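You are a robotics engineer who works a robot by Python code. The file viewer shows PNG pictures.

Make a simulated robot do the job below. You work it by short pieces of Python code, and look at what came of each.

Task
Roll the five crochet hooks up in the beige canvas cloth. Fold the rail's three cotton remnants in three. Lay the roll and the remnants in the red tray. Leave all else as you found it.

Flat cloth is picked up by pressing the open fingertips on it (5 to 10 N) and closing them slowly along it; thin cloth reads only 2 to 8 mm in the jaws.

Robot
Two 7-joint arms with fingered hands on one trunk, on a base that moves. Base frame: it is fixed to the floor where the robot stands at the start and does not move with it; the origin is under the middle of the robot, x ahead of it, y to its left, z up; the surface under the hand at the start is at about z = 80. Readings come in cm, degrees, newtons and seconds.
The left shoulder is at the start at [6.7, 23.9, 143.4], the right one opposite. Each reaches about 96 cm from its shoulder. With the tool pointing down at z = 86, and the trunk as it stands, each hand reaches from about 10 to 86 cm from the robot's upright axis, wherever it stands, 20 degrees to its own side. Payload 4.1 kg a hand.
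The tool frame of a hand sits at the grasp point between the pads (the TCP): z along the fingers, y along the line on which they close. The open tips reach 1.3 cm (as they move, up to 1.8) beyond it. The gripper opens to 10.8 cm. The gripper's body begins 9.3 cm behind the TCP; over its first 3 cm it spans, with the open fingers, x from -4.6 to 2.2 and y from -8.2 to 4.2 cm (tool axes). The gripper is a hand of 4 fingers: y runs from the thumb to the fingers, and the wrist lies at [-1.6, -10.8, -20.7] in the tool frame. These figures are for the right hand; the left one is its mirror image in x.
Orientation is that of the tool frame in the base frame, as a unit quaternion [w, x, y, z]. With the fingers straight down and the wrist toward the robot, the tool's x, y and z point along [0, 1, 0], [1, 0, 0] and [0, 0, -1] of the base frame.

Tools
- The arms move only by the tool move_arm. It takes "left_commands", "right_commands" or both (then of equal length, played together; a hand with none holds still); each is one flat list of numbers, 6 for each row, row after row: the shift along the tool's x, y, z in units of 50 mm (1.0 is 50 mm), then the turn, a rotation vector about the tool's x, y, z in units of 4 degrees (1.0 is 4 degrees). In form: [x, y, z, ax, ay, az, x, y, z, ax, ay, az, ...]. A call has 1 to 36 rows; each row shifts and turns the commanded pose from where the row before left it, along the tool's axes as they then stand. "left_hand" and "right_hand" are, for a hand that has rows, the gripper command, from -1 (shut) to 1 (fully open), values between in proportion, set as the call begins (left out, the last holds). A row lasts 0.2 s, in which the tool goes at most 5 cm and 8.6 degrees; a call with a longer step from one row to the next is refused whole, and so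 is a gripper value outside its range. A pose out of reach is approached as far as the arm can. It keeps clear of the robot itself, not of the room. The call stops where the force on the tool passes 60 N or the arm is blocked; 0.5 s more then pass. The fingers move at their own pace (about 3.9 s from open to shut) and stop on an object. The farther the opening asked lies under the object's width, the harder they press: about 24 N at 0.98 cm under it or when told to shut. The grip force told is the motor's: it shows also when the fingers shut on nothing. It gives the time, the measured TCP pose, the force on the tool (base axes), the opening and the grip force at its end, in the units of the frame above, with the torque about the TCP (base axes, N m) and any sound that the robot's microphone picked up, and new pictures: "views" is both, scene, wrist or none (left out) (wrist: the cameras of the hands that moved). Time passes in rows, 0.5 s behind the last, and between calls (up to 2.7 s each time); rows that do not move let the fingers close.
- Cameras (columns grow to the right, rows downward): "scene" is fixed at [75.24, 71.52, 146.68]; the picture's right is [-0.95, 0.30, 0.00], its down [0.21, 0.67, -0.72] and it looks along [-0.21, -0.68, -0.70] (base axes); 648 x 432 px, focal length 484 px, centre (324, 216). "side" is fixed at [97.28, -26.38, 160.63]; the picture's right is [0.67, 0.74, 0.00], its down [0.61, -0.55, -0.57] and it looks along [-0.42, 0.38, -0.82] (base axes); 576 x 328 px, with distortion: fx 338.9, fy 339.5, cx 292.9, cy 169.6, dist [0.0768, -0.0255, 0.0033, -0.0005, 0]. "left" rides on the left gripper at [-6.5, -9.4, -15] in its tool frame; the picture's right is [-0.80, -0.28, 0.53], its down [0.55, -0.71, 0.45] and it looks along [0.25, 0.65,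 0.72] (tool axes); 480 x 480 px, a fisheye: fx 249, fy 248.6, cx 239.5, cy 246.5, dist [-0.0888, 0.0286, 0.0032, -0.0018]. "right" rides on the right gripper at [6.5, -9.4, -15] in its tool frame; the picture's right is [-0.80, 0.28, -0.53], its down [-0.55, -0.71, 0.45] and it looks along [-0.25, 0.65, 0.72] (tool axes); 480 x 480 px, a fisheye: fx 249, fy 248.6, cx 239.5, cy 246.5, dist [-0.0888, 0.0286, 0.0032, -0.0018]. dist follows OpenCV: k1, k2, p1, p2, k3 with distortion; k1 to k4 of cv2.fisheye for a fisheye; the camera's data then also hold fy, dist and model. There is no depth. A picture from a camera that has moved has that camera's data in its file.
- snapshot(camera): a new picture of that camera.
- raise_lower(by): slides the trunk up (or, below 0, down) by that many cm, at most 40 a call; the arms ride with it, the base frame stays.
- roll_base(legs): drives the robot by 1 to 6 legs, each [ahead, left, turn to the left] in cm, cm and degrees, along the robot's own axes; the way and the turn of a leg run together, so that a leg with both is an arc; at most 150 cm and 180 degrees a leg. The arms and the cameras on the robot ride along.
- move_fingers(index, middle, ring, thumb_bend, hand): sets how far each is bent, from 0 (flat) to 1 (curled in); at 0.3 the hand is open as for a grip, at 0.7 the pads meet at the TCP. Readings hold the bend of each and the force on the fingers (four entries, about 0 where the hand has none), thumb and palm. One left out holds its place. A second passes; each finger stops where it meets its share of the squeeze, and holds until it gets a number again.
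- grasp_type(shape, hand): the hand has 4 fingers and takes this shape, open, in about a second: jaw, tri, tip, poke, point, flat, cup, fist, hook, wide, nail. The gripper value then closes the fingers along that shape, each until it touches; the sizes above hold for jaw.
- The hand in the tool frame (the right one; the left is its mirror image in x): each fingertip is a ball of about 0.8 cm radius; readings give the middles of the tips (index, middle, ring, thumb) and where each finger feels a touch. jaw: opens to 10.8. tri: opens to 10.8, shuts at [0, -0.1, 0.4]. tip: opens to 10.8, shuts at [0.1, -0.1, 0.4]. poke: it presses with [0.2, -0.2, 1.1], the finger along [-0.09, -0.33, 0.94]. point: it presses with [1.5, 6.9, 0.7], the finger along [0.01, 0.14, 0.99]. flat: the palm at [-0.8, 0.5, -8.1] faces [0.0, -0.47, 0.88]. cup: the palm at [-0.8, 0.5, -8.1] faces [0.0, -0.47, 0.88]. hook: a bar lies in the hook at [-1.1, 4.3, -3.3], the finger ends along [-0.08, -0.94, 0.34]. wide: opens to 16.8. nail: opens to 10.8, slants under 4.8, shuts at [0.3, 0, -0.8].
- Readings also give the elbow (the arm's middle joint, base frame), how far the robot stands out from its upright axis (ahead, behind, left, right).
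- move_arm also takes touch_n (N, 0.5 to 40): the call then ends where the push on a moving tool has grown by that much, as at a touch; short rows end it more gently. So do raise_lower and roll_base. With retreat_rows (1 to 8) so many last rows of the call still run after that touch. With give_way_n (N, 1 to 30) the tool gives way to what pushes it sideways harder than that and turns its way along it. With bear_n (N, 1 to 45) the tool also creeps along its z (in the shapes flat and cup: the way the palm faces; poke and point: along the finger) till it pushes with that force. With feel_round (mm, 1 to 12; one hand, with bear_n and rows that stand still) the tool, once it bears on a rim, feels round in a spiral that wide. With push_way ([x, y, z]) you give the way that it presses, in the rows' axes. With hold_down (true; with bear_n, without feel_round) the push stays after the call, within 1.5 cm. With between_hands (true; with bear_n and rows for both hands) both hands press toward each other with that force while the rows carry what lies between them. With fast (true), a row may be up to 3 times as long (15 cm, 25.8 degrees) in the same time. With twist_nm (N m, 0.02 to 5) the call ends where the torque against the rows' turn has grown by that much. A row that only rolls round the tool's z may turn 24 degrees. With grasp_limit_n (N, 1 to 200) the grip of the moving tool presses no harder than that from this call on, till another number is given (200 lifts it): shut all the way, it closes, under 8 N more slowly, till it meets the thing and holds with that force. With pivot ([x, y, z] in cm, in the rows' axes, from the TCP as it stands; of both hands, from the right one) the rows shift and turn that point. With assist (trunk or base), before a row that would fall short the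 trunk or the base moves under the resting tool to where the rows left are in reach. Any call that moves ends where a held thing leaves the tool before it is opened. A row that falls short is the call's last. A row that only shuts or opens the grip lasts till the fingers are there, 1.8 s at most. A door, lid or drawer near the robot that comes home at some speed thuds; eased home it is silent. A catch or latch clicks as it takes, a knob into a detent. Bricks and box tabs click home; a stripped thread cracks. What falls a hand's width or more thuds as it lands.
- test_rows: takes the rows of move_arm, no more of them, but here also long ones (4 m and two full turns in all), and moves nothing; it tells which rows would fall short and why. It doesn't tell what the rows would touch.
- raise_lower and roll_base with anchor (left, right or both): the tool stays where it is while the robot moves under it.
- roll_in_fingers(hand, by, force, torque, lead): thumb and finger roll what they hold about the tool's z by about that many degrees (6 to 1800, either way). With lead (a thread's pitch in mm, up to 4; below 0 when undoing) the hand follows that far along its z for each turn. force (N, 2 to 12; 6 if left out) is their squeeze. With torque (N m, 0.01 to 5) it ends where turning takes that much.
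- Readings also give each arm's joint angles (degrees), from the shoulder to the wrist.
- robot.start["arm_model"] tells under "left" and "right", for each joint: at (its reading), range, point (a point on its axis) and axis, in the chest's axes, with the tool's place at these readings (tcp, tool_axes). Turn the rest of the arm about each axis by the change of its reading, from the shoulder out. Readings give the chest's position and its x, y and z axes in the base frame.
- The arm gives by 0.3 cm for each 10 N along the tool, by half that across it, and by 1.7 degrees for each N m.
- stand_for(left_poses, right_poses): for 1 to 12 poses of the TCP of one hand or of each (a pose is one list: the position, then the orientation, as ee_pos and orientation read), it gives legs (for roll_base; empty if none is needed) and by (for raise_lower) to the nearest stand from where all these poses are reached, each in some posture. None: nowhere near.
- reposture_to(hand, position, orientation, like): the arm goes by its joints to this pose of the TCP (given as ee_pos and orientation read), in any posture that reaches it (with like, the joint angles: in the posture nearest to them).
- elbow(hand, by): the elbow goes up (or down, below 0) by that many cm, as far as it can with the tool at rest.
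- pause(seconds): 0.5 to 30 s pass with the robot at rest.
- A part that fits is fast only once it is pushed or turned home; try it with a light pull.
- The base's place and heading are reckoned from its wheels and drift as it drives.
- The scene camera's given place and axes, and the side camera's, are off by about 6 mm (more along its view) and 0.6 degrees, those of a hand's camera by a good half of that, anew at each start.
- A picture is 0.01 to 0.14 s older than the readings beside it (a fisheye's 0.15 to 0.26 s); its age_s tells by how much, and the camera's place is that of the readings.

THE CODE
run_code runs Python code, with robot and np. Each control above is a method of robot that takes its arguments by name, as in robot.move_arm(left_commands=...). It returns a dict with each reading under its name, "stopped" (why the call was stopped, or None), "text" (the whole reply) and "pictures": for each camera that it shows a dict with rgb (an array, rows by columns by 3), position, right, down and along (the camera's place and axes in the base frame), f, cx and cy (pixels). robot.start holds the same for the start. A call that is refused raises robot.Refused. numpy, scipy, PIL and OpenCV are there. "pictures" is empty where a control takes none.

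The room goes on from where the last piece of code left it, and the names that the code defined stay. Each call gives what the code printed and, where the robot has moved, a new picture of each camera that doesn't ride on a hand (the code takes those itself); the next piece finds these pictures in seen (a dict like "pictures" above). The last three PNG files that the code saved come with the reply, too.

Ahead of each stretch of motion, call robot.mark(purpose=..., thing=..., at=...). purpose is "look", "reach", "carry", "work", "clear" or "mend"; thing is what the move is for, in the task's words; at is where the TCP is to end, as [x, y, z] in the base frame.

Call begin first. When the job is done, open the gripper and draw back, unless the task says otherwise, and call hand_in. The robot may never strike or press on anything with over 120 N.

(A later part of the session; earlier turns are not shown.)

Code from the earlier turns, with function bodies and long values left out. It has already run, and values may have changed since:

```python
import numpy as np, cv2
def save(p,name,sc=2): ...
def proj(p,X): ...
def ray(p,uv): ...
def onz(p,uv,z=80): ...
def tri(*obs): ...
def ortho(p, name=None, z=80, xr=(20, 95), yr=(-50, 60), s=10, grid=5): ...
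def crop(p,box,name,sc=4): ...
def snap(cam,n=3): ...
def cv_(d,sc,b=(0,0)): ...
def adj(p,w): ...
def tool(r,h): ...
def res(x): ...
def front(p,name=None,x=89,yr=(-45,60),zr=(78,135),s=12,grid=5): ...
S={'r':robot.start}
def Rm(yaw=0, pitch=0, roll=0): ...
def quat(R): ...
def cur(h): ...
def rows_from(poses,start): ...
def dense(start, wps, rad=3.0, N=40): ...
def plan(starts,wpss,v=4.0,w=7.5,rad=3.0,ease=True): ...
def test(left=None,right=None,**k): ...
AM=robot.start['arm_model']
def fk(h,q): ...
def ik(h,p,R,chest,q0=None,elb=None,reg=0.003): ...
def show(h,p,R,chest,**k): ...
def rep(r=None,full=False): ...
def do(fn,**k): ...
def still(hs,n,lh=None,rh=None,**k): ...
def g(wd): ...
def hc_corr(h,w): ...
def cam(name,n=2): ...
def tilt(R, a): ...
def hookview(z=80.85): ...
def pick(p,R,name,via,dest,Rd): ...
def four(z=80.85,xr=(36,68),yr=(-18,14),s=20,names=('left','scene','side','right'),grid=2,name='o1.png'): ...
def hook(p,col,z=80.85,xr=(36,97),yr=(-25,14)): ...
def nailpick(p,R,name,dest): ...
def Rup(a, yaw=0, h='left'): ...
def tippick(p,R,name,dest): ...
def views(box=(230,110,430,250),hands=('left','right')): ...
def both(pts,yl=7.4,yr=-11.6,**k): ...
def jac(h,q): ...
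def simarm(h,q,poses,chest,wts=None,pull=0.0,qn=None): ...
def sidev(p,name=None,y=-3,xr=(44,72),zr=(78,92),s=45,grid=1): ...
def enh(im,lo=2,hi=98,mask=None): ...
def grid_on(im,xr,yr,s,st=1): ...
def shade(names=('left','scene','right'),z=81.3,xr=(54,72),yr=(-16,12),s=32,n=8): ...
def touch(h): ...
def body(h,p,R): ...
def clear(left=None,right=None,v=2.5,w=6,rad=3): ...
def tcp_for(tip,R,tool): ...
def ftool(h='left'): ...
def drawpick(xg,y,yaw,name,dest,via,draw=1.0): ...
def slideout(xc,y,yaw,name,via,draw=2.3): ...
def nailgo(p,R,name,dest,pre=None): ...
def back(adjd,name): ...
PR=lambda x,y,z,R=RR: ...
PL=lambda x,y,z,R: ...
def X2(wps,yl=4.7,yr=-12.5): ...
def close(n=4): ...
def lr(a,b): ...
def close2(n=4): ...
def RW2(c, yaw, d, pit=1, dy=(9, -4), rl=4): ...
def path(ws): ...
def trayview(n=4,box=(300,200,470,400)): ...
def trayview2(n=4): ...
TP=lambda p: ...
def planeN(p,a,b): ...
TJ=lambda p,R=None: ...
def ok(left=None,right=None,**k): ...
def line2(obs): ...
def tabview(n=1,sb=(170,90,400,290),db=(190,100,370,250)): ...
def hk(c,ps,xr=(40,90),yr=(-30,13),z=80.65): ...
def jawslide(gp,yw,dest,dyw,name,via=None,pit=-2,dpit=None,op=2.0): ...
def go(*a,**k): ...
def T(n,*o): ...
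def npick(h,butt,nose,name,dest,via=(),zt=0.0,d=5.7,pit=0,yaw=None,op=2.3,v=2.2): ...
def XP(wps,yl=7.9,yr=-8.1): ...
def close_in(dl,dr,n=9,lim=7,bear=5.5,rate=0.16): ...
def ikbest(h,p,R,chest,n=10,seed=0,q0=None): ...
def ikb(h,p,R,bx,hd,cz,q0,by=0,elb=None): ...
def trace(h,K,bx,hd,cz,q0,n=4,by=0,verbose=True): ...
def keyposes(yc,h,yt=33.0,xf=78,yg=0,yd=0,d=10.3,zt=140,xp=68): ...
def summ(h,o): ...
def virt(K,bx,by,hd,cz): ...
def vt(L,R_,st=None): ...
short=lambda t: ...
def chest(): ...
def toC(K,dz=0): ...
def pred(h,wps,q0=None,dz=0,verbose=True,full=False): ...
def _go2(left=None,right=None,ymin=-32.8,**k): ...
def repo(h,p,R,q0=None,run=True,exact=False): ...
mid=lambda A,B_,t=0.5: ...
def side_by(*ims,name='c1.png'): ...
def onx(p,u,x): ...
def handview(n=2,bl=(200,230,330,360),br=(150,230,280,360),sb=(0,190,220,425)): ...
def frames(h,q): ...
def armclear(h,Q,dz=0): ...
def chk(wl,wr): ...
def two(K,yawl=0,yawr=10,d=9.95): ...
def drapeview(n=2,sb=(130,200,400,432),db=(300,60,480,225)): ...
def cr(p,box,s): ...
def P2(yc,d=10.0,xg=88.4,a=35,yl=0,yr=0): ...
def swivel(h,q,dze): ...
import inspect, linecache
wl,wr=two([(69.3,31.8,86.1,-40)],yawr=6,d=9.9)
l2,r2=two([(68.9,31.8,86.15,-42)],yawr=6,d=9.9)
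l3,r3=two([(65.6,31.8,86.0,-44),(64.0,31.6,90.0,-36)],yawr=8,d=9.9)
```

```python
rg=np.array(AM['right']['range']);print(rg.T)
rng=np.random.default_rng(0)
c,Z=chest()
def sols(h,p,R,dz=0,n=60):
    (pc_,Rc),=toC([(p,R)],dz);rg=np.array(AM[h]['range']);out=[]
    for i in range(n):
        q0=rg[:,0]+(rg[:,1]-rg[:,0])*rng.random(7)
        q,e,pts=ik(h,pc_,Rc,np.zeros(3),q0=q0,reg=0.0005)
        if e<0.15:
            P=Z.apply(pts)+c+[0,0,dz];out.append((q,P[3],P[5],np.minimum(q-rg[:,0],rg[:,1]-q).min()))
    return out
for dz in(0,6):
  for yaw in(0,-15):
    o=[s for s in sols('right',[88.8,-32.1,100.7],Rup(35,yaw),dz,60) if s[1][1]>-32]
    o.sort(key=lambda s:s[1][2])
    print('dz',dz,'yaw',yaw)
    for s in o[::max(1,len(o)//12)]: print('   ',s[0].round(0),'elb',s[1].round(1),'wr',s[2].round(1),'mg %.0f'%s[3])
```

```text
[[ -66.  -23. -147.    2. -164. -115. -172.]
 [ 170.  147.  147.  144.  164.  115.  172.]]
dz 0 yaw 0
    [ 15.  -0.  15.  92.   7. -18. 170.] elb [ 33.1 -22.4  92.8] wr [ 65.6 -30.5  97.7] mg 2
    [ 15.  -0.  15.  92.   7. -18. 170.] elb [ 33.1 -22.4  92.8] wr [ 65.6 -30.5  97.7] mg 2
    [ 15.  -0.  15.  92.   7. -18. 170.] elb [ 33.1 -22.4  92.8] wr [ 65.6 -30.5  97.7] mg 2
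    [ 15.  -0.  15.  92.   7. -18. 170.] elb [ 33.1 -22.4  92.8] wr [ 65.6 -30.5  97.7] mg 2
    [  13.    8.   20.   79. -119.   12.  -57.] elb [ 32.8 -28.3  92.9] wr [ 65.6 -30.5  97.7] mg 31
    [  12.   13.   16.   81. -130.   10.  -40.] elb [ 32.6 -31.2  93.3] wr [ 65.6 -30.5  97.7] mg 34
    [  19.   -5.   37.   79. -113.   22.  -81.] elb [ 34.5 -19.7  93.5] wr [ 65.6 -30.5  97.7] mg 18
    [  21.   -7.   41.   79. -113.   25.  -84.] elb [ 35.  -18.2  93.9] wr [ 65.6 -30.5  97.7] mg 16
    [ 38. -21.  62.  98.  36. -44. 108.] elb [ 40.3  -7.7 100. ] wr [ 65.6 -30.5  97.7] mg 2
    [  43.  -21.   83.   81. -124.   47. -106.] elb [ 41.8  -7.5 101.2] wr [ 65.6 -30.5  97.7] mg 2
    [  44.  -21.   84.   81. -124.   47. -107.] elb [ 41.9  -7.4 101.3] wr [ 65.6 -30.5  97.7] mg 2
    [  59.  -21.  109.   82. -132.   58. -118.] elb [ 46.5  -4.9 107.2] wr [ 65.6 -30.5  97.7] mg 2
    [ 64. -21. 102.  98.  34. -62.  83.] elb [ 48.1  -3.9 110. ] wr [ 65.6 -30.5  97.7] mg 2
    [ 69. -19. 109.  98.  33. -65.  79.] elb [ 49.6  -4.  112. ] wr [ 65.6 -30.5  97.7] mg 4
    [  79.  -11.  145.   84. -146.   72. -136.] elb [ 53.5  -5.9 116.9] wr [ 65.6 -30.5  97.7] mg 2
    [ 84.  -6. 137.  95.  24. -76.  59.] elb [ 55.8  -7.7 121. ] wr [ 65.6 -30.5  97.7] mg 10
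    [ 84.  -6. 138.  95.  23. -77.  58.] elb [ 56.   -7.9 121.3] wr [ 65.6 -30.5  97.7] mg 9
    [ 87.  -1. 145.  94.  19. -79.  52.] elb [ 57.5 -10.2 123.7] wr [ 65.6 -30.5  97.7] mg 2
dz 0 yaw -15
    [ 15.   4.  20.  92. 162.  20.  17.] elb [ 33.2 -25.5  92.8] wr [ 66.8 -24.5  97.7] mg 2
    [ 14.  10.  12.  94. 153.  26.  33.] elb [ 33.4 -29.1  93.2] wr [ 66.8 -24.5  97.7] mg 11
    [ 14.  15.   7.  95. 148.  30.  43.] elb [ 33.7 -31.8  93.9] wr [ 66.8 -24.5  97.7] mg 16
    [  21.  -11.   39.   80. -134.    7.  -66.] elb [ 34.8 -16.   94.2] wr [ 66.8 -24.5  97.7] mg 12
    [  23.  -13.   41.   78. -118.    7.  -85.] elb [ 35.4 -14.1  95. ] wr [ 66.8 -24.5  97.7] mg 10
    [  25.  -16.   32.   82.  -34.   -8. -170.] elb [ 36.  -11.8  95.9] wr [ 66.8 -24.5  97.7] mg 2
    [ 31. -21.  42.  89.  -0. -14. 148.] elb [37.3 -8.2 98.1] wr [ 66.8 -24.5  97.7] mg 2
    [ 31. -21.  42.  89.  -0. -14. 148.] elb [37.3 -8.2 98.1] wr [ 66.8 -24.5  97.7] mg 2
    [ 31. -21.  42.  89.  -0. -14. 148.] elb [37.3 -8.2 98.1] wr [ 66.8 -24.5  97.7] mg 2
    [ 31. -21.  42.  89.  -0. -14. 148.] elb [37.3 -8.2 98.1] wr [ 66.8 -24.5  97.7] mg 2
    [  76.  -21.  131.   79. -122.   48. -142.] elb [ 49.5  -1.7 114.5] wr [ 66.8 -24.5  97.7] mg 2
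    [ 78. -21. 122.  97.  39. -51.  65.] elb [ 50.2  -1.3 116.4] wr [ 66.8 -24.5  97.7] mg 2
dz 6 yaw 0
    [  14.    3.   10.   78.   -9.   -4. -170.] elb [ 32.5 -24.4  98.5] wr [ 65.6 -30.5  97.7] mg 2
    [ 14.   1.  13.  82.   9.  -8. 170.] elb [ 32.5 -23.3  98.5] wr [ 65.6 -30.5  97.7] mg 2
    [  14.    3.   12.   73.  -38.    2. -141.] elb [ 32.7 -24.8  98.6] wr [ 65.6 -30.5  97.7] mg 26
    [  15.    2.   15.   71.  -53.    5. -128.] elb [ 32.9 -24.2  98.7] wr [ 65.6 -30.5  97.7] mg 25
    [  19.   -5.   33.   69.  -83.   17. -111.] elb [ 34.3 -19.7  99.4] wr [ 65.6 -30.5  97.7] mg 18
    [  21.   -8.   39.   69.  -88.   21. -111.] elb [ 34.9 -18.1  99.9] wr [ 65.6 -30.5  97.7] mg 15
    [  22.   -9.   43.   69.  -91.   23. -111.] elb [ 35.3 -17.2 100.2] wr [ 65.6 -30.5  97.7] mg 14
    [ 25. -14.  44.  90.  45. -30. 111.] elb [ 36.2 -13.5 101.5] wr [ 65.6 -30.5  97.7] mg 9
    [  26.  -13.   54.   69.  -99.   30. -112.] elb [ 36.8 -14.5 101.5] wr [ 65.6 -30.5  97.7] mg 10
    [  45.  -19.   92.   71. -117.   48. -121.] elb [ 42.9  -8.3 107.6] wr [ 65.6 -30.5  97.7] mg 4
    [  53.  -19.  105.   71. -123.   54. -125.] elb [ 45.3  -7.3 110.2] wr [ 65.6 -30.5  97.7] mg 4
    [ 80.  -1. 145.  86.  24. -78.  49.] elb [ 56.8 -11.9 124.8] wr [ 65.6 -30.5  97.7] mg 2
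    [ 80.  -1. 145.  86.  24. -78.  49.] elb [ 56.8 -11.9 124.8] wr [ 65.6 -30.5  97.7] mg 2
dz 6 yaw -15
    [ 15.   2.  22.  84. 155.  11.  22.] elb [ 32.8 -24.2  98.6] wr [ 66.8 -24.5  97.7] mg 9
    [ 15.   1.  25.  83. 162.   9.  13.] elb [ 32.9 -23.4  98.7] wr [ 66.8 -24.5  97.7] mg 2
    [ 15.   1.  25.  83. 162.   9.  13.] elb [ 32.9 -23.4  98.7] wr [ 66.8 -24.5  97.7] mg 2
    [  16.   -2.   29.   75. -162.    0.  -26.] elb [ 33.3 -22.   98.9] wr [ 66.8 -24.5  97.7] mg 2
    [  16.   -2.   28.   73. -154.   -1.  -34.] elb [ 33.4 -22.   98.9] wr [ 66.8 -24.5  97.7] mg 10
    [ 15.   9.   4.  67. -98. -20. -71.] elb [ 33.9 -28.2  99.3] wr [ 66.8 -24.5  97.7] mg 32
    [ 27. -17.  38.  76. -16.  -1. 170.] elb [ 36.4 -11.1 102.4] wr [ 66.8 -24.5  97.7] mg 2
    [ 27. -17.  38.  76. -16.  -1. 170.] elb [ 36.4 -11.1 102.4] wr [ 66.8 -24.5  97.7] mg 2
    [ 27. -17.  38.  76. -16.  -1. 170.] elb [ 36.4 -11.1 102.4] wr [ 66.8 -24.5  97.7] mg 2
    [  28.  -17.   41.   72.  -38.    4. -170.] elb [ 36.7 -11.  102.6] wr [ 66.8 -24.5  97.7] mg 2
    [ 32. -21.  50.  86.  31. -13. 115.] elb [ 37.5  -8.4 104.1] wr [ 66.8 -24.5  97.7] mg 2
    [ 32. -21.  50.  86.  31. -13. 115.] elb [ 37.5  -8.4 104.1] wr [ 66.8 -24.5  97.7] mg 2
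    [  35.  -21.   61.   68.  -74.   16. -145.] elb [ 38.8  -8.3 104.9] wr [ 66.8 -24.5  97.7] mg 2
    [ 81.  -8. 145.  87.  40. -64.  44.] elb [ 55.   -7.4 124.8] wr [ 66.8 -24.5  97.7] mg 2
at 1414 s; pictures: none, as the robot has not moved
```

```python
def Kblack(yl=-8,yr=-5):
    yc=-22.1
    A=two([(79,yc,101,35),(86.3,yc,100.7,35),(88.7,yc,100.7,35),(88.7,yc,103,35)],yawl=yl,yawr=yr,d=10)
    B_=two([(83,yc+1.5,105,34),(78.5,yc+5,113,34),(76,yc+11,127,33),(74.5,yc+18,142,30),(72.5,yc+26,157,26)],yawl=yl/2,yawr=yr/2,d=9.95)
    C=two([(77.5,22,146,19),(82,31,135,13),(82.5,32,125.6,10),(82,31.9,122.3,10),(73.8,31.9,119.5,9),(64.7,31.7,110,1),(72.5,31.6,102.6,-7),(80,31.6,95,-15),(74,31.7,89,-27),(69.3,31.8,87.2,-40),(65.6,31.8,87.2,-44)],yawr=8,d=9.9)
    return [A[0],B_[0],C[0]],[A[1],B_[1],C[1]]
KL,KR=Kblack()
q=None
for seg in KL:
    Q,E,Wr=pred('left',seg,q0=q,full=True);q=Q[-1];print('    ',armclear('left',Q))
print(short(vt(sum(KL,[]),None)))
for q0 in[(15,3,12,90,-30,-10,-150),(13,8,20,90,-119,12,-57),(19,-5,37,90,-113,22,-81),(15,5,0,95,20,-25,-170),(20,5,-5,95,-60,-25,-100)]:
    print('---',q0)
    try: q=repo('right',*KR[0][0],q0=np.array(q0,float),run=False)
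    except RuntimeError as e: print(e);continue
    for seg in [KR[0][1:],KR[1],KR[2]]:
        Q,E,Wr=pred('right',seg,q0=q,full=True);q=Q[-1];print('    ',armclear('right',Q),'maxstep',abs(np.diff(Q,axis=0)).max().round(0))
```

```text
left q [ 58.  -6. -78.  42. -47. -50. -63.] qmin [  36.   -6.  -79.   40.  -49.  -73. -120.] qmax [ 58.  72. -66. 126.  48. -49. -60.] elbow [ 46.2  15.5 107.7] y 15.0 59.0 zmin 101.0 wrist y -10.5 38.8 zmin 97.7
     (np.float64(3.4), 'roll', array([59., -8., 91.]))
left q [  82.   24.  -23.  120.   19. -110. -133.] qmin [  50.   -4.  -77.   47.  -46. -110. -133.] qmax [ 82.  24. -23. 123.  19. -52. -67.] elbow [ 53.5  31.7 129.1] y 16.5 31.7 zmin 104.5 wrist y -10.6 13.9 zmin 100.5
     (np.float64(6.2), 'roll', array([64., -8., 94.]))
left q [  18.   35.  -17.  109.   37. -103. -157.] qmin [   8.   24.  -23.  100.   20. -110. -160.] qmax [  81.   38.   -4.  137.   37.  -76. -134.] elbow [26.  45.3 99.4] y 32.4 47.2 zmin 98.5 wrist y 14.8 40.2 zmin 108.4
     (np.float64(10.8), 'divider', array([ 30.,  43., 100.]))
left hand would fall short: row 1, 2, 3, 4, 5, 6, 7, 8, 9, 10, 11, 12 (row 1: the arm would meet the other arm; short by 45.6 cm and 58.0 degrees; another posture of the arm reaches the last pose; with assist the robot looks for a place from which the rows are in reach)
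--- (15, 3, 12, 90, -30, -10, -150)
right q [   1.    1.    4.  102.  -29.  -17. -150.] err 0.00 tcp lo [ 62.3 -32.1  90.2] hi [ 86.4  33.  109.5] elbow [ 23.6 -24.8  90.7] lo [ 23.6 -24.8  90.7] hi [ 56.8 -11.2 119.6] wrist lo [ 53.  -28.5  98. ] hi [ 64.4  22.  116. ]
right q [  15.    4.    8.   88.  -29.  -16. -150.] qmin [   2.    2.    5.   86.  -30.  -16. -150.] qmax [  15.    4.    9.  100.  -29.  -13. -150.] elbow [ 33.3 -24.7  92.8] y -24.7 -23.7 zmin 90.8 wrist y -28.5 -28.5 zmin 97.7
     (np.float64(5.4), 'table', array([ 36., -24.,  90.])) maxstep 4.0
right q [  82.    1.  -10.  113.  -24. -120. -161.] qmin [   6.    1.  -13.   91.  -28. -120. -162.] qmax [  82.    9.    6.  134.  -24.  -18. -149.] elbow [ 57.1  -8.4 125.4] y -28.5 -8.4 zmin 91.6 wrist y -28.4 -3.4 zmin 100.5
     (np.float64(3.7), 'wall', array([ 28., -31.,  92.])) maxstep 6.0
right q [  34.  -28.  -31.   68.   -9. -101. -133.] qmin [  31.  -28.  -51.   63.  -36. -119. -161.] qmax [  81.    0.  -11.  112.   -9.  -81. -129.] elbow [ 34.9  -0.8 101.7] y -8.0 -0.7 zmin 99.4 wrist y -2.6 22.5 zmin 108.4
     (np.float64(12.4), 'table', array([35., -4., 99.])) maxstep 5.0
--- (13, 8, 20, 90, -119, 12, -57)
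right q [   3.   -6.   28.   99. -130.   19.  -56.] err 0.00 tcp lo [ 63.7 -32.1  90.2] hi [ 83.6  35.1 129.9] elbow [ 24.4 -20.9  90.9] lo [ 24.4 -20.9  90.9] hi [ 56.8 -11.2 119.6] wrist lo [ 52.8 -28.5  98. ] hi [ 63.4  22.3 123. ]
right q [  17.   -3.   32.   85. -134.   18.  -56.] qmin [   5.   -5.   27.   83. -134.   13.  -56.] qmax [  17.   -0.   32.   97. -129.   18.  -56.] elbow [ 33.9 -21.4  93.1] y -23.2 -21.1 zmin 91.0 wrist y -28.5 -28.5 zmin 97.7
     (np.float64(4.7), 'wall', array([ 65., -32.,  93.])) maxstep 4.0
right q [  88.  -28.   33.  127. -230.  100.  -30.] qmin [  13.  -31.   33.   88. -230.   20.  -55.] qmax [  88.   -4.   41.  141. -135.  100.  -30.] elbow [ 46.7   5.7 124.7] y -20.6 5.7 zmin 92.4 wrist y -28.4 -3.4 zmin 100.5
     (np.float64(4.8), 'wall', array([ 64., -32.,  95.])) maxstep 6.0
right q [  43.  -60.   47.   82. -243.   78.   -4.] qmin [  15.  -92.    9.   78. -243.   23.  -30.] qmax [  87.  -29.   52.  126. -227.   99.   -2.] elbow [ 26.   10.6 112.6] y 6.0 13.8 zmin 110.5 wrist y -2.6 22.5 zmin 108.4
     (np.float64(19.7), 'tray', array([ 60.,  22., 108.])) maxstep 35.0
--- (19, -5, 37, 90, -113, 22, -81)
right q [   9.  -16.   39.   98. -121.   26.  -77.] err 0.00 tcp lo [ 63.2 -32.1  90.2] hi [ 84.4  37.5 135.1] elbow [ 26.6 -14.1  92.4] lo [ 26.6 -14.1  92.4] hi [ 56.8 -11.1 119.6] wrist lo [ 52.4 -28.5  98. ] hi [ 65.   22.9 126.5]
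right q [  22.  -10.   43.   84. -126.   23.  -75.] qmin [  10.  -15.   39.   82. -126.   19.  -79.] qmax [  22.   -9.   43.   96. -118.   25.  -75.] elbow [ 35.3 -16.2  94.4] y -17.1 -14.5 zmin 92.4 wrist y -28.5 -28.5 zmin 97.7
     (np.float64(5.5), 'table', array([ 37., -19.,  90.])) maxstep 5.0
right q [  92.  -33.   39.  127. -232.   94.  -34.] qmin [  19.  -37.   39.   87. -232.   25.  -73.] qmax [  92.  -12.   49.  142. -128.   94.  -34.] elbow [ 44.1   8.  125.8] y -15.3 8.0 zmin 94.1 wrist y -28.4 -3.4 zmin 100.5
     (np.float64(6.7), 'wall', array([ 62., -30.,  95.])) maxstep 6.0
right q [  44.  -60.   48.   82. -244.   77.   -4.] qmin [  34.  -92.   35.   78. -244.   23.  -33.] qmax [  91.  -34.   53.  127. -230.   94.   -3.] elbow [ 26.   10.7 112.8] y 8.3 13.8 zmin 110.8 wrist y -2.6 22.5 zmin 108.4
     (np.float64(19.7), 'tray', array([ 60.,  22., 108.])) maxstep 6.0
--- (15, 5, 0, 95, 20, -25, -170)
right q [   2.   -4.    9.  105.  -15.  -18. -170.] err 0.00 tcp lo [ 60.9 -32.1  90.2] hi [ 86.3  35.  112.2] elbow [ 24.  -21.3  90.8] lo [ 24.  -21.3  90.8] hi [ 56.8 -11.2 119.6] wrist lo [ 52.7 -28.5  98. ] hi [ 64.7  22.1 117.3]
right q [  17.   -2.   14.   91.  -15.  -18. -170.] qmin [   4.   -4.    9.   89.  -15.  -18. -171.] qmax [  17.   -2.   14.  103.  -15.  -15. -170.] elbow [ 33.7 -21.2  93. ] y -21.3 -20.9 zmin 91.0 wrist y -28.5 -28.5 zmin 97.7
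     (np.float64(6.1), 'table', array([ 32., -21.,  92.])) maxstep 4.0
right q [  83.   -8.   -2.  111.  -35. -115. -172.] qmin [   7.   -8.   -5.   94.  -35. -115. -174.] qmax [  83.   -1.   12.  133.  -13.  -20. -169.] elbow [ 54.4  -3.3 124.6] y -22.6 -3.3 zmin 91.4 wrist y -28.4 -3.4 zmin 100.5
     (np.float64(6.1), 'table', array([ 33., -22.,  93.])) maxstep 6.0
right q [  31.  -36.  -19.   65.  -23.  -98. -142.] qmin [  23.  -36.  -45.   61.  -46. -114. -171.] qmax [  82.   -9.   -2.  110.  -22.  -77. -136.] elbow [ 31.9   2.4 103.2] y -3.0 2.6 zmin 99.7 wrist y -2.6 22.5 zmin 108.4
     (np.float64(13.4), 'table', array([32., -2., 99.])) maxstep 5.0
--- (20, 5, -5, 95, -60, -25, -100)
right q [  -1.   18.   -7.   97.  -57.  -22. -106.] err 0.00 tcp lo [ 63.7 -32.1  90.2] hi [ 86.2  27.8 103.6] elbow [ 23.9 -35.1  92.4] lo [ 23.9 -35.1  92.4] hi [ 56.8 -11.2 119.6] wrist lo [ 53.2 -28.5  98. ] hi [ 63.6  21.9 113.4]
wall
at 1414 s; pictures: scene, side
```

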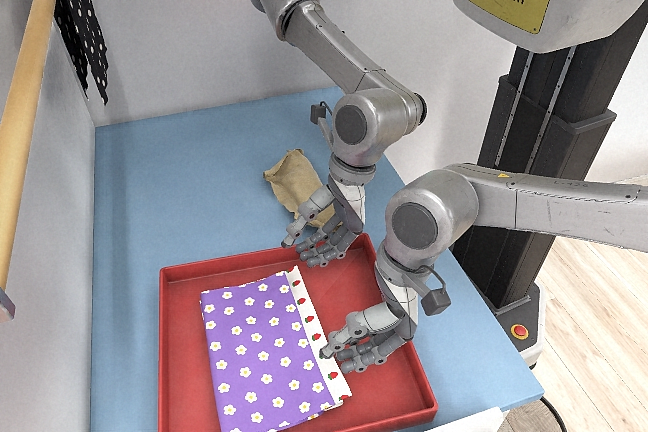

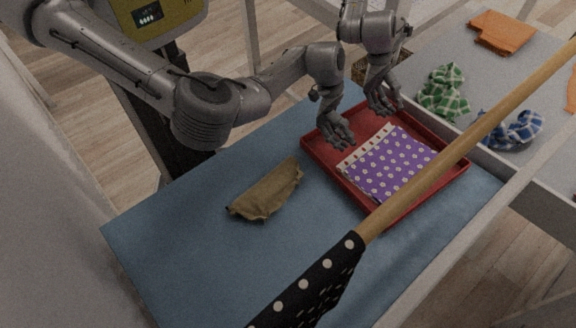

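```python
def jpath(h,qa,qb,dz=0,n=21):
    c,Z=chest();c=c+[0,0,dz];qa=np.array(qa,float);qb=np.array(qb,float)
    T=[fk(h,qa+(qb-qa)*t) for t in np.linspace(0,1,n)]
    tc,E,Wv=[Z.apply(np.array(v))+c for v in([x[0] for x in T],[x[2][3] for x in T],[x[2][5] for x in T])]
    camp=np.array([t+(Z*x[1]).apply([6.5 if h=='right' else -6.5,-9.4,-15]) for t,x in zip(tc,T)])
    d=tc[-1]-tc[0];u=np.clip((tc-tc[0])@d/(d@d),0,1);dev=np.linalg.norm(tc-tc[0]-u[:,None]*d,axis=1).max()
    return dict(dev=round(dev,1),lo=tc.min(0).round(1),hi=tc.max(0).round(1),cam_ymin=camp[:,1].min().round(1),ac=armclear(h,[qa+(qb-qa)*t for t in np.linspace(0,1,n)],dz)),tc
def ikw(h,p,R,q0,dz=0):
    (pc_,Rc),=toC([(p,R)],dz);q,e,pts=ik(h,pc_,Rc,np.zeros(3),q0=np.array(q0,float));c,Z=chest();return q,e,Z.apply(pts[3])+c+[0,0,dz]
qc=np.array(S['r']['right_joint angles'])
for tgt,yaw in(((79,-31.5,101.5),-10),((78,-25,103),-5)):
  for q0 in[(5,3,5,100,-35,-15,-140),(5,5,0,100,-60,-15,-110),(5,0,5,100,-10,-15,-165)]:
    qb,e,el=ikw('right',tgt,Rup(35,yaw),q0);print(tgt,qb.round(0),round(e,2),el.round(1))
    print('   direct',jpath('right',qc,qb)[0])
    for mid_ in[([68,12,98],Rup(0,5)),([72,0,100],Rup(20,0)),([74,6,102],Rup(30,0))]:
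        qa=pred('right',[mid_],verbose=False);print('   via',mid_[0],qa.round(0),jpath('right',qa,qb)[0])
```

```text
(79, -31.5, 101.5) [   2.   -4.    7.  100.  -42.  -17. -143.] 0.0 [ 24.3 -21.4  90.9]
   direct {'dev': np.float64(25.8), 'lo': array([ 62.4, -31.5,  90.2]), 'hi': array([ 86.8,  33.9, 112.3]), 'cam_ymin': np.float64(-34.8), 'ac': (np.float64(5.4), 'table', array([ 35., -21.,  90.]))}
   via [68, 12, 98] [  79.   16. -108.  111.   21.  -94.  -50.] {'dev': np.float64(22.3), 'lo': array([ 64.5, -31.5,  98. ]), 'hi': array([ 84.9,  27. , 117.2]), 'cam_ymin': np.float64(-34.8), 'ac': (np.float64(5.4), 'table', array([ 35., -21.,  90.]))}
   via [72, 0, 100] [  76.   26. -121.  112.    0. -103.  -41.] {'dev': np.float64(22.0), 'lo': array([ 68.2, -31.5,  99.3]), 'hi': array([ 84.2,  19.6, 115.3]), 'cam_ymin': np.float64(-34.8), 'ac': (np.float64(5.4), 'table', array([ 35., -21.,  90.]))}
   via [74, 6, 102] [  79.   17. -122.  100.    1. -105.  -40.] {'dev': np.float64(18.2), 'lo': array([ 68.8, -31.5, 100. ]), 'hi': array([ 84.7,  23.2, 113.2]), 'cam_ymin': np.float64(-34.8), 'ac': (np.float64(5.4), 'table', array([ 35., -21.,  90.]))}
(79, -31.5, 101.5) [   1.    8.   -2.   98.  -57.  -23. -116.] 0.0 [ 24.2 -29.   91.1]
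   direct {'dev': np.float64(21.3), 'lo': array([ 63.6, -31.5,  90.2]), 'hi': array([ 86.2,  30.1, 107. ]), 'cam_ymin': np.float64(-34.8), 'ac': (np.float64(3.2), 'wall', array([ 25., -32.,  92.]))}
   via [68, 12, 98] [  79.   16. -108.  111.   21.  -94.  -50.] {'dev': np.float64(18.0), 'lo': array([ 66.2, -31.5,  98. ]), 'hi': array([ 83.9,  22.9, 112.5]), 'cam_ymin': np.float64(-34.8), 'ac': (np.float64(3.2), 'wall', array([ 25., -32.,  92.]))}
   via [72, 0, 100] [  76.   26. -121.  112.    0. -103.  -41.] {'dev': np.float64(16.1), 'lo': array([ 69.5, -31.5,  99.3]), 'hi': array([ 82.9,  14.9, 111.1]), 'cam_ymin': np.float64(-34.8), 'ac': (np.float64(3.2), 'wall', array([ 25., -32.,  92.]))}
   via [74, 6, 102] [  79.   17. -122.  100.    1. -105.  -40.] {'dev': np.float64(12.7), 'lo': array([ 70.6, -31.5, 100.1]), 'hi': array([ 83.5,  18.4, 109.1]), 'cam_ymin': np.float64(-34.8), 'ac': (np.float64(3.2), 'wall', array([ 25., -32.,  92.]))}
(79, -31.5, 101.5) [   5.  -11.   13.  104.  -23.  -18. -169.] 0.0 [ 25.  -16.4  91.6]
   direct {'dev': np.float64(29.3), 'lo': array([ 60.6, -31.5,  90.2]), 'hi': array([ 86.9,  36.8, 116.5]), 'cam_ymin': np.float64(-34.8), 'ac': (np.float64(6.7), 'table', array([ 33., -19.,  93.]))}
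   via [68, 12, 98] [  79.   16. -108.  111.   21.  -94.  -50.] {'dev': np.float64(25.3), 'lo': array([ 62.8, -31.5,  98. ]), 'hi': array([ 85.4,  29.8, 120.5]), 'cam_ymin': np.float64(-34.8), 'ac': (np.float64(6.6), 'table', array([ 32., -17.,  93.]))}
   via [72, 0, 100] [  76.   26. -121.  112.    0. -103.  -41.] {'dev': np.float64(26.1), 'lo': array([ 66.8, -31.5,  99.2]), 'hi': array([ 84.9,  23.1, 118.3]), 'cam_ymin': np.float64(-34.8), 'ac': (np.float64(6.5), 'table', array([ 32., -18.,  93.]))}
   via [74, 6, 102] [  79.   17. -122.  100.    1. -105.  -40.] {'dev': np.float64(22.3), 'lo': array([ 67.4, -31.5,  99.9]), 'hi': array([ 85.4,  26.7, 116.1]), 'cam_ymin': np.float64(-34.8), 'ac': (np.float64(6.7), 'table', array([ 33., -19.,  93.]))}
(78, -25, 103) [   0.   -4.   -1.  104.  -42.  -21. -144.] 0.0 [ 23.  -20.7  90.8]
   direct {'dev': np.float64(23.5), 'lo': array([ 61.6, -25. ,  90.2]), 'hi': array([ 83.6,  34.2, 111.5]), 'cam_ymin': np.float64(-29.9), 'ac': (np.float64(6.0), 'table', array([ 34., -19.,  90.]))}
   via [68, 12, 98] [  79.   16. -108.  111.   21.  -94.  -50.] {'dev': np.float64(20.2), 'lo': array([ 63.3, -25. ,  97.9]), 'hi': array([ 81.9,  27.3, 116. ]), 'cam_ymin': np.float64(-29.9), 'ac': (np.float64(6.0), 'table', array([ 34., -19.,  90.]))}
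   via [72, 0, 100] [  76.   26. -121.  112.    0. -103.  -41.] {'dev': np.float64(22.3), 'lo': array([ 66.6, -25. ,  98.7]), 'hi': array([ 81.3,  20.4, 114.2]), 'cam_ymin': np.float64(-29.9), 'ac': (np.float64(6.0), 'table', array([ 34., -19.,  90.]))}
   via [74, 6, 102] [  79.   17. -122.  100.    1. -105.  -40.] {'dev': np.float64(19.1), 'lo': array([ 67.2, -25. ,  99.4]), 'hi': array([ 81.7,  23.9, 112.3]), 'cam_ymin': np.float64(-29.9), 'ac': (np.float64(6.0), 'table', array([ 34., -19.,  90.]))}
(78, -25, 103) [   0.    8.  -10.  103.  -54.  -27. -120.] 0.0 [ 23.8 -28.4  91. ]
   direct {'dev': np.float64(18.9), 'lo': array([ 63.3, -25. ,  90.2]), 'hi': array([ 83.4,  30.2, 106.7]), 'cam_ymin': np.float64(-29.9), 'ac': (np.float64(3.9), 'wall', array([ 25., -31.,  91.]))}
   via [68, 12, 98] [  79.   16. -108.  111.   21.  -94.  -50.] {'dev': np.float64(15.8), 'lo': array([ 65.5, -25. ,  98. ]), 'hi': array([ 81.2,  23.1, 111.6]), 'cam_ymin': np.float64(-29.9), 'ac': (np.float64(3.9), 'wall', array([ 25., -31.,  91.]))}
   via [72, 0, 100] [  76.   26. -121.  112.    0. -103.  -41.] {'dev': np.float64(16.4), 'lo': array([ 68.4, -25. ,  98.8]), 'hi': array([ 80.4,  15.4, 110.2]), 'cam_ymin': np.float64(-29.9), 'ac': (np.float64(3.9), 'wall', array([ 25., -31.,  91.]))}
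   via [74, 6, 102] [  79.   17. -122.  100.    1. -105.  -40.] {'dev': np.float64(13.5), 'lo': array([ 69.3, -25. ,  99.4]), 'hi': array([ 80.8,  18.9, 108.4]), 'cam_ymin': np.float64(-29.9), 'ac': (np.float64(3.9), 'wall', array([ 25., -31.,  91.]))}
(78, -25, 103) [   2.  -13.    5.  107.  -25.  -20. -170.] 0.0 [ 23.2 -14.9  91.7]
   direct {'dev': np.float64(27.6), 'lo': array([ 59.3, -25. ,  90.2]), 'hi': array([ 83.7,  37.3, 116. ]), 'cam_ymin': np.float64(-29.9), 'ac': (np.float64(6.9), 'table', array([ 31., -17.,  93.]))}
   via [68, 12, 98] [  79.   16. -108.  111.   21.  -94.  -50.] {'dev': np.float64(24.6), 'lo': array([ 61. , -25. ,  97.9]), 'hi': array([ 82.4,  30.6, 119.7]), 'cam_ymin': np.float64(-29.9), 'ac': (np.float64(6.8), 'table', array([ 32., -18.,  93.]))}
   via [72, 0, 100] [  76.   26. -121.  112.    0. -103.  -41.] {'dev': np.float64(27.1), 'lo': array([ 64.8, -25. ,  98.6]), 'hi': array([ 82. ,  24.2, 117.5]), 'cam_ymin': np.float64(-29.9), 'ac': (np.float64(6.6), 'table', array([ 33., -17.,  93.]))}
   via [74, 6, 102] [  79.   17. -122.  100.    1. -105.  -40.] {'dev': np.float64(23.8), 'lo': array([ 65.1, -25. ,  99.2]), 'hi': array([ 82.4,  27.8, 115.6]), 'cam_ymin': np.float64(-29.9), 'ac': (np.float64(6.8), 'table', array([ 32., -18.,  93.]))}
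at 1414 s; pictures: none, as the robot has not moved
```

```python
def simsw(h,q,dze,n=10):
    out=[np.array(q,float)]
    c,Z=chest()
    for i in range(n): out.append(swivel(h,out[-1],dze/n))
    E=np.array([Z.apply(fk(h,x)[2][3])+c for x in out]);return out,E
KL,KR=Kblack(yl=-8,yr=-10)
for mid_ in[([72,6,102],Rup(20,0)),([74,2,102],Rup(30,0))]:
    qa=pred('right',[mid_])
    for dze in(-24,-29):
        o,E=simsw('right',qa,dze);print('  sw',dze,o[-1].round(0),E[-1].round(1),'ymin',E[:,1].min().round(1),armclear('right',o))
        q=o[-1]
        for seg in KR:
            Q,E,Wr=pred('right',seg,q0=q,full=True);q=Q[-1];print('    ',armclear('right',Q),'maxstep',abs(np.diff(Q,axis=0)).max().round(0))
```

```text
right q [  80.   19. -117.  108.    7. -104.  -42.] qmin [  78.    7. -117.   95.    7. -104.  -70.] qmax [ 80.  19. -94. 109.  54. -79. -42.] elbow [ 59.3 -19.6 122.4] y -19.6 -11.7 zmin 119.8 wrist y 7.6 21.2 zmin 105.1
  sw -24 [ 35.  14. -69.  99. -36. -90. -96.] [ 43.9 -24.8  98.4] ymin -25.9 (np.float64(8.5), 'wall', array([ 52., -27., 106.]))
right q [ 30.  52. -57.  85. -45. -56. -64.] qmin [ 21.  15. -69.  83. -49. -89. -95.] qmax [ 34.  55. -57. 107. -37. -56. -61.] elbow [ 42.2 -48.1 108.5] y -50.9 -25.9 zmin 98.4 wrist y -26.5 6.5 zmin 97.7
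     (np.float64(-16.3), 'wall', array([ 37., -51., 107.])) maxstep 5.0
right q [  91.   36.  -40.  121.   21. -125. -112.] qmin [  25.   36.  -57.   88.  -45. -125. -112.] qmax [ 91.  61. -40. 137.  21. -57. -64.] elbow [ 59.8 -27.2 136.8] y -52.6 -27.2 zmin 108.8 wrist y -26.7 -2.4 zmin 100.5
     (np.float64(-18.0), 'wall', array([ 40., -53., 112.])) maxstep 6.0
right q [ 54.  -3. -66.  79.  39. -95. -99.] qmin [  54.   -3.  -75.   73.    6. -124. -112.] qmax [ 91.  35. -41. 121.  39. -81. -88.] elbow [ 49.3 -10.4 106.5] y -26.6 -10.4 zmin 106.5 wrist y -1.7 22.5 zmin 108.4
     (np.float64(6.9), 'wall', array([ 59., -28., 139.])) maxstep 5.0
  sw -29 [  20.    2.  -53.   97.  -50.  -75. -111.] [ 34.6 -20.2  93.4] ymin -25.9 (np.float64(6.5), 'table', array([ 35., -20.,  93.]))
right q [ 18.  37. -31.  83. -54. -42. -81.] qmin [   7.    3.  -52.   81.  -58.  -75. -111.] qmax [ 20.  38. -31. 105. -50. -42. -78.] elbow [ 37.2 -42.9 100.2] y -45.1 -21.1 zmin 93.1 wrist y -26.5 6.5 zmin 97.7
     (np.float64(-11.8), 'wall', array([ 32., -47., 100.])) maxstep 5.0
right q [  85.   23.  -29.  117.    3. -127. -131.] qmin [  12.   23.  -35.   87.  -52. -127. -131.] qmax [ 85.  44. -29. 135.   3. -43. -83.] elbow [ 60.3 -20.3 131.2] y -47.3 -20.3 zmin 100.2 wrist y -26.7 -2.4 zmin 100.5
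     (np.float64(-13.7), 'wall', array([ 35., -49., 104.])) maxstep 6.0
right q [  45.  -11.  -53.   76.   23. -102. -111.] qmin [  45.  -11.  -65.   69.  -10. -126. -131.] qmax [  85.   22.  -30.  117.   23.  -84. -104.] elbow [ 43.8  -7.7 102.7] y -19.8 -7.7 zmin 102.7 wrist y -1.7 22.5 zmin 108.4
     (np.float64(13.2), 'wall', array([ 60., -22., 133.])) maxstep 5.0
right q [  78.   22. -123.  104.   -3. -106.  -39.] qmin [  78.    7. -123.   95.   -3. -106.  -70.] qmax [ 78.  22. -94. 109.  54. -79. -39.] elbow [ 59.3 -21.9 121.4] y -21.9 -11.7 zmin 119.7 wrist y 3.6 21.2 zmin 101.0
  sw -24 [ 30.  18. -66.  95. -49. -79. -91.] [ 42.1 -28.4  97.4] ymin -29.6 (np.float64(4.8), 'wall', array([ 48., -30., 102.]))
right q [ 28.  50. -53.  85. -47. -54. -66.] qmin [ 18.  19. -66.  83. -51. -79. -91.] qmax [ 30.  53. -53. 103. -47. -54. -64.] elbow [ 41.4 -47.6 107.1] y -50.3 -29.4 zmin 97.5 wrist y -26.5 2.6 zmin 97.7
     (np.float64(-15.9), 'wall', array([ 38., -51., 108.])) maxstep 5.0
right q [  90.   33.  -38.  120.   18. -125. -116.] qmin [  22.   33.  -53.   88.  -46. -125. -116.] qmax [ 90.  59. -38. 137.  18. -55. -67.] elbow [ 60.  -26.  135.7] y -52.1 -26.0 zmin 107.3 wrist y -26.7 -2.4 zmin 100.5
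     (np.float64(-17.5), 'wall', array([ 40., -53., 113.])) maxstep 6.0
right q [  52.   -4.  -64.   79.   37.  -97. -101.] qmin [  52.   -4.  -73.   72.    3. -125. -115.] qmax [ 89.  32. -39. 120.  37. -82. -91.] elbow [ 48.4 -10.1 105.7] y -25.5 -10.1 zmin 105.7 wrist y -1.7 22.5 zmin 108.4
     (np.float64(8.0), 'wall', array([ 60., -27., 138.])) maxstep 5.0
  sw -29 [  15.    5.  -46.   93.  -62.  -61. -105.] [ 32.2 -22.7  92.5] ymin -29.7 (np.float64(4.8), 'wall', array([ 50., -30., 105.]))
right q [ 17.  33. -25.  83. -55. -39. -86.] qmin [   4.    6.  -46.   81.  -62.  -61. -105.] qmax [ 17.  34. -25. 101. -55. -38. -81.] elbow [ 36.3 -41.1  98.5] y -43.0 -23.5 zmin 92.4 wrist y -26.5 2.6 zmin 97.7
     (np.float64(-9.9), 'wall', array([ 30., -45.,  98.])) maxstep 5.0
right q [  85.   20.  -27.  116.   -1. -127. -135.] qmin [  10.   20.  -32.   86.  -54. -127. -135.] qmax [ 85.  40. -25. 135.  -1. -39. -87.] elbow [ 60.2 -18.9 130.3] y -45.5 -18.9 zmin 98.5 wrist y -26.7 -2.4 zmin 100.5
     (np.float64(-12.2), 'wall', array([ 34., -47., 102.])) maxstep 6.0
right q [  43.  -13.  -51.   75.   19. -102. -114.] qmin [  43.  -13.  -64.   69.  -13. -126. -134.] qmax [  84.   19.  -28.  116.   19.  -84. -108.] elbow [ 42.7  -7.  102.2] y -18.4 -7.0 zmin 102.2 wrist y -1.7 22.5 zmin 108.4
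     (np.float64(13.0), 'roll', array([ 44.,  -9., 102.])) maxstep 5.0
at 1414 s; pictures: none, as the robot has not moved
```

```python
robot.mark(purpose='reach',thing='black dotted cotton remnant on the rail',at=[88.7,-32.1,103])
wl=[([68,38,99],Rup(0,0))];wr=[([74,5,102.5],Rup(30,0))]
chk(wl,wr)
go(left=wl,right=wr,v=2.6,w=7);rep()
qa=np.array(S['r']['right_joint angles'])
for q0 in[(3,2,2,100,-50,-20,-130),(3,4,0,100,-52,-20,-125)]:
    qb,e,el=ikw('right',(80,-31.5,101.5),Rup(35,-9),q0);print(qb.round(0),round(e,2),el.round(1),jpath('right',qa,qb)[0])
```

```text
left q [  22.   68.  -56.  124.    1.  -52. -102.] qmin [  22.   68.  -66.  123.    1.  -61. -120.] qmax [  38.   73.  -56.  126.   47.  -52. -102.] elbow [ 22.1  58.4 114.4] y 58.4 59.5 zmin 114.4 wrist y 36.4 39.7 zmin 109.8
   arm clearance (np.float64(16.4), 'tray', array([ 43.,  35., 105.]))
right q [  79.   18. -122.  102.    0. -106.  -40.] qmin [  78.    7. -122.   95.    0. -106.  -70.] qmax [ 79.  18. -94. 106.  54. -79. -40.] elbow [ 59.1 -19.3 121.5] y -19.3 -11.6 zmin 119.8 wrist y 6.6 21.3 zmin 101.5
   arm clearance (np.float64(9.1), 'roll', array([50.,  1., 97.]))
every row is in reach
t 1416.9 stopped: None | base [9.9, -1.32, 7.1] chest [10.33, -1.17, 128.96] out [67.0, 29.0, 65.0, 32.0]
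  left [68.   38.02 98.98] F [1.9, 0.3, -1.6] w 2.53 gf 0.1 ff [0.1, 0.0, 0.0, 0.1, 0.1, 0.1] elb [21.7, 58.1, 114.6] q [21.7, 67.8, -55.6, 124.3, 0.0, -51.7, -102.0]
  right [ 73.93   4.91 102.48] F [-0.7, 0.0, -1.3] w 2.49 gf 0.1 ff [0.1, 0.1, 0.1, 0.0, 0.0, 0.0] elb [59.0, -19.6, 121.6] q [79.1, 18.3, -122.0, 102.2, 0.0, -106.4, -39.9]
[   2.    2.    3.   97.  -49.  -19. -129.] 0.0 [ 24.9 -25.2  90.9] {'dev': np.float64(15.8), 'lo': array([ 69.9, -31.5, 100.9]), 'hi': array([ 84.9,  20.2, 112. ]), 'cam_ymin': np.float64(-35.2), 'ac': (np.float64(5.0), 'table', array([ 36., -24.,  90.]))}
[   2.    4.    1.   97.  -52.  -20. -125.] 0.0 [ 24.9 -26.5  91. ] {'dev': np.float64(14.9), 'lo': array([ 70.2, -31.5, 100.9]), 'hi': array([ 84.6,  19.4, 111.3]), 'cam_ymin': np.float64(-35.2), 'ac': (np.float64(5.0), 'table', array([ 36., -25.,  90.]))}
at 1417 s; pictures: scene, side
```

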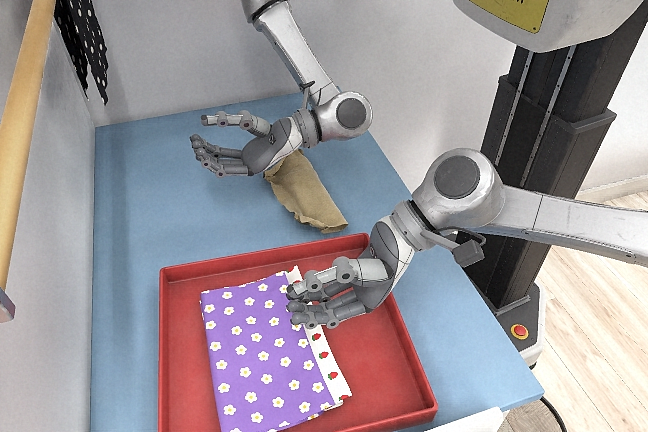

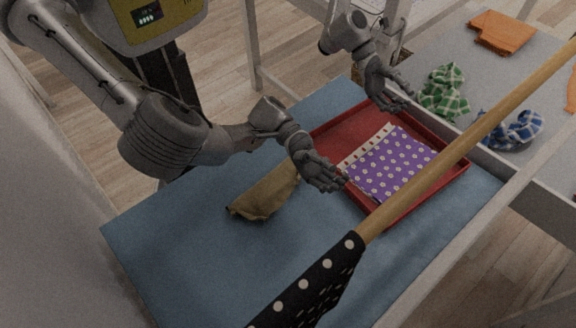

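```python
r=repo('right',[80,-31.3,101.5],Rup(35,-9),q0=np.array([3,2,2,100,-50,-20,-130.]))
rep(full=True)
print(r['text'][:400])
wl=[([74,14,102.5],Rup(22,-3)),([80,-11.7,101.5],Rup(33,-8))]
chk(wl,None)
pr=cam('right',3);save(pr['rgb'],'l.png',2)
```

```text
right q [   2.    2.    3.   97.  -49.  -19. -129.] err 0.00 tcp lo [ 69.9 -31.3 100.9] hi [ 84.8  20.3 112.1] elbow [ 24.9 -25.   90.9] lo [ 24.9 -25.   90.9] hi [ 59.1 -19.3 121.6] wrist lo [ 47.5 -26.1  98.5] hi [ 61.5  12.9 113.2]
t 1418.5 stopped: stopped (right hand): the arm was blocked (forearm on something outside); the commanded pose is now the measured one | base [9.9, -1.28, 7.2] chest [10.26, -0.82, 128.98] out [71.0, 29.0, 66.0, 47.0]
  left [67.9  38.16 98.99] F [2.3, 1.1, 1.1] w 2.53 gf 0.0 ff [0.0, 0.0, 0.0, 0.1, 0.1, 0.0] elb [21.7, 58.1, 114.6] q [21.9, 67.5, -55.8, 124.5, -0.1, -52.2, -102.0]
     tips [[68.37, 39.04, 96.97], [68.27, 37.26, 97.0], [67.94, 35.37, 97.0], [68.11, 38.04, 101.2]] tool [[-0.88, 2.02, 0.47], [0.9, 1.99, 0.36], [2.79, 1.99, 0.02], [0.12, -2.21, 0.22]] [0.61, 0.61, 0.61, 0.59]
  right [ 80.13 -11.81 101.13] F [1.3, 0.6, 1.5] w 2.49 gf 0.0 ff [0.1, 0.0, 0.0, 0.0, 0.0, 0.0] elb [57.2, -34.8, 120.6] q [69.8, 39.6, -119.2, 102.0, -15.9, -96.7, -37.6]
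     tips [[81.51, -12.72, 99.54], [81.57, -11.0, 99.64], [81.51, -9.07, 99.51], [79.32, -11.75, 103.09]] tool [[0.88, 2.07, 0.43], [-0.84, 2.03, 0.35], [-2.74, 2.12, 0.01], [-0.11, -2.09, 0.34]] [0.61, 0.6, 0.61, 0.61]
clock: 1418.5
left_ee_pos: [67.9, 38.16, 98.99]
left_orientation: [0.502, -0.501, 0.498, -0.5]
left_wrist_force: [2.3, 1.1, 1.1]
left_ft_torque: [0.07, 0.52, -0.27]
left_grip_width: 2.53
left_grip_force: 0.0
left_shape: jaw
left_bend: [0.61, 0.61, 0.61, 0.59]
left_finger forces: [0.0, 0.0, 0.0, 0.1, 0.1, 0.0]
left_fingertips: [[-0.88, 2.02, 0.47], [0.9, 1.99, 0.36], [2.79, 1.99, 0.02], [0.12, -2.2
left q [ 43.  -3. -71.  63. -52. -57. -80.] qmin [  22.   -3.  -71.   63.  -52.  -63. -102.] qmax [ 43.  66. -56. 124.  -2. -53. -80.] elbow [ 40.9  19.2 101.2] y 19.2 58.0 zmin 98.9 wrist y -10.1 35.3 zmin 99.3
   arm clearance (np.float64(4.5), 'roll', array([56., -9., 93.]))
left hand would fall short: row 2 (row 2: the arm would meet the other arm; short by 12.0 cm and 5.0 degrees; the last pose is in reach with the trunk moved by -10.0 cm; with assist the robot looks for a place from which the rows are in reach)
at 1418 s; pictures: scene, side, l.png
```

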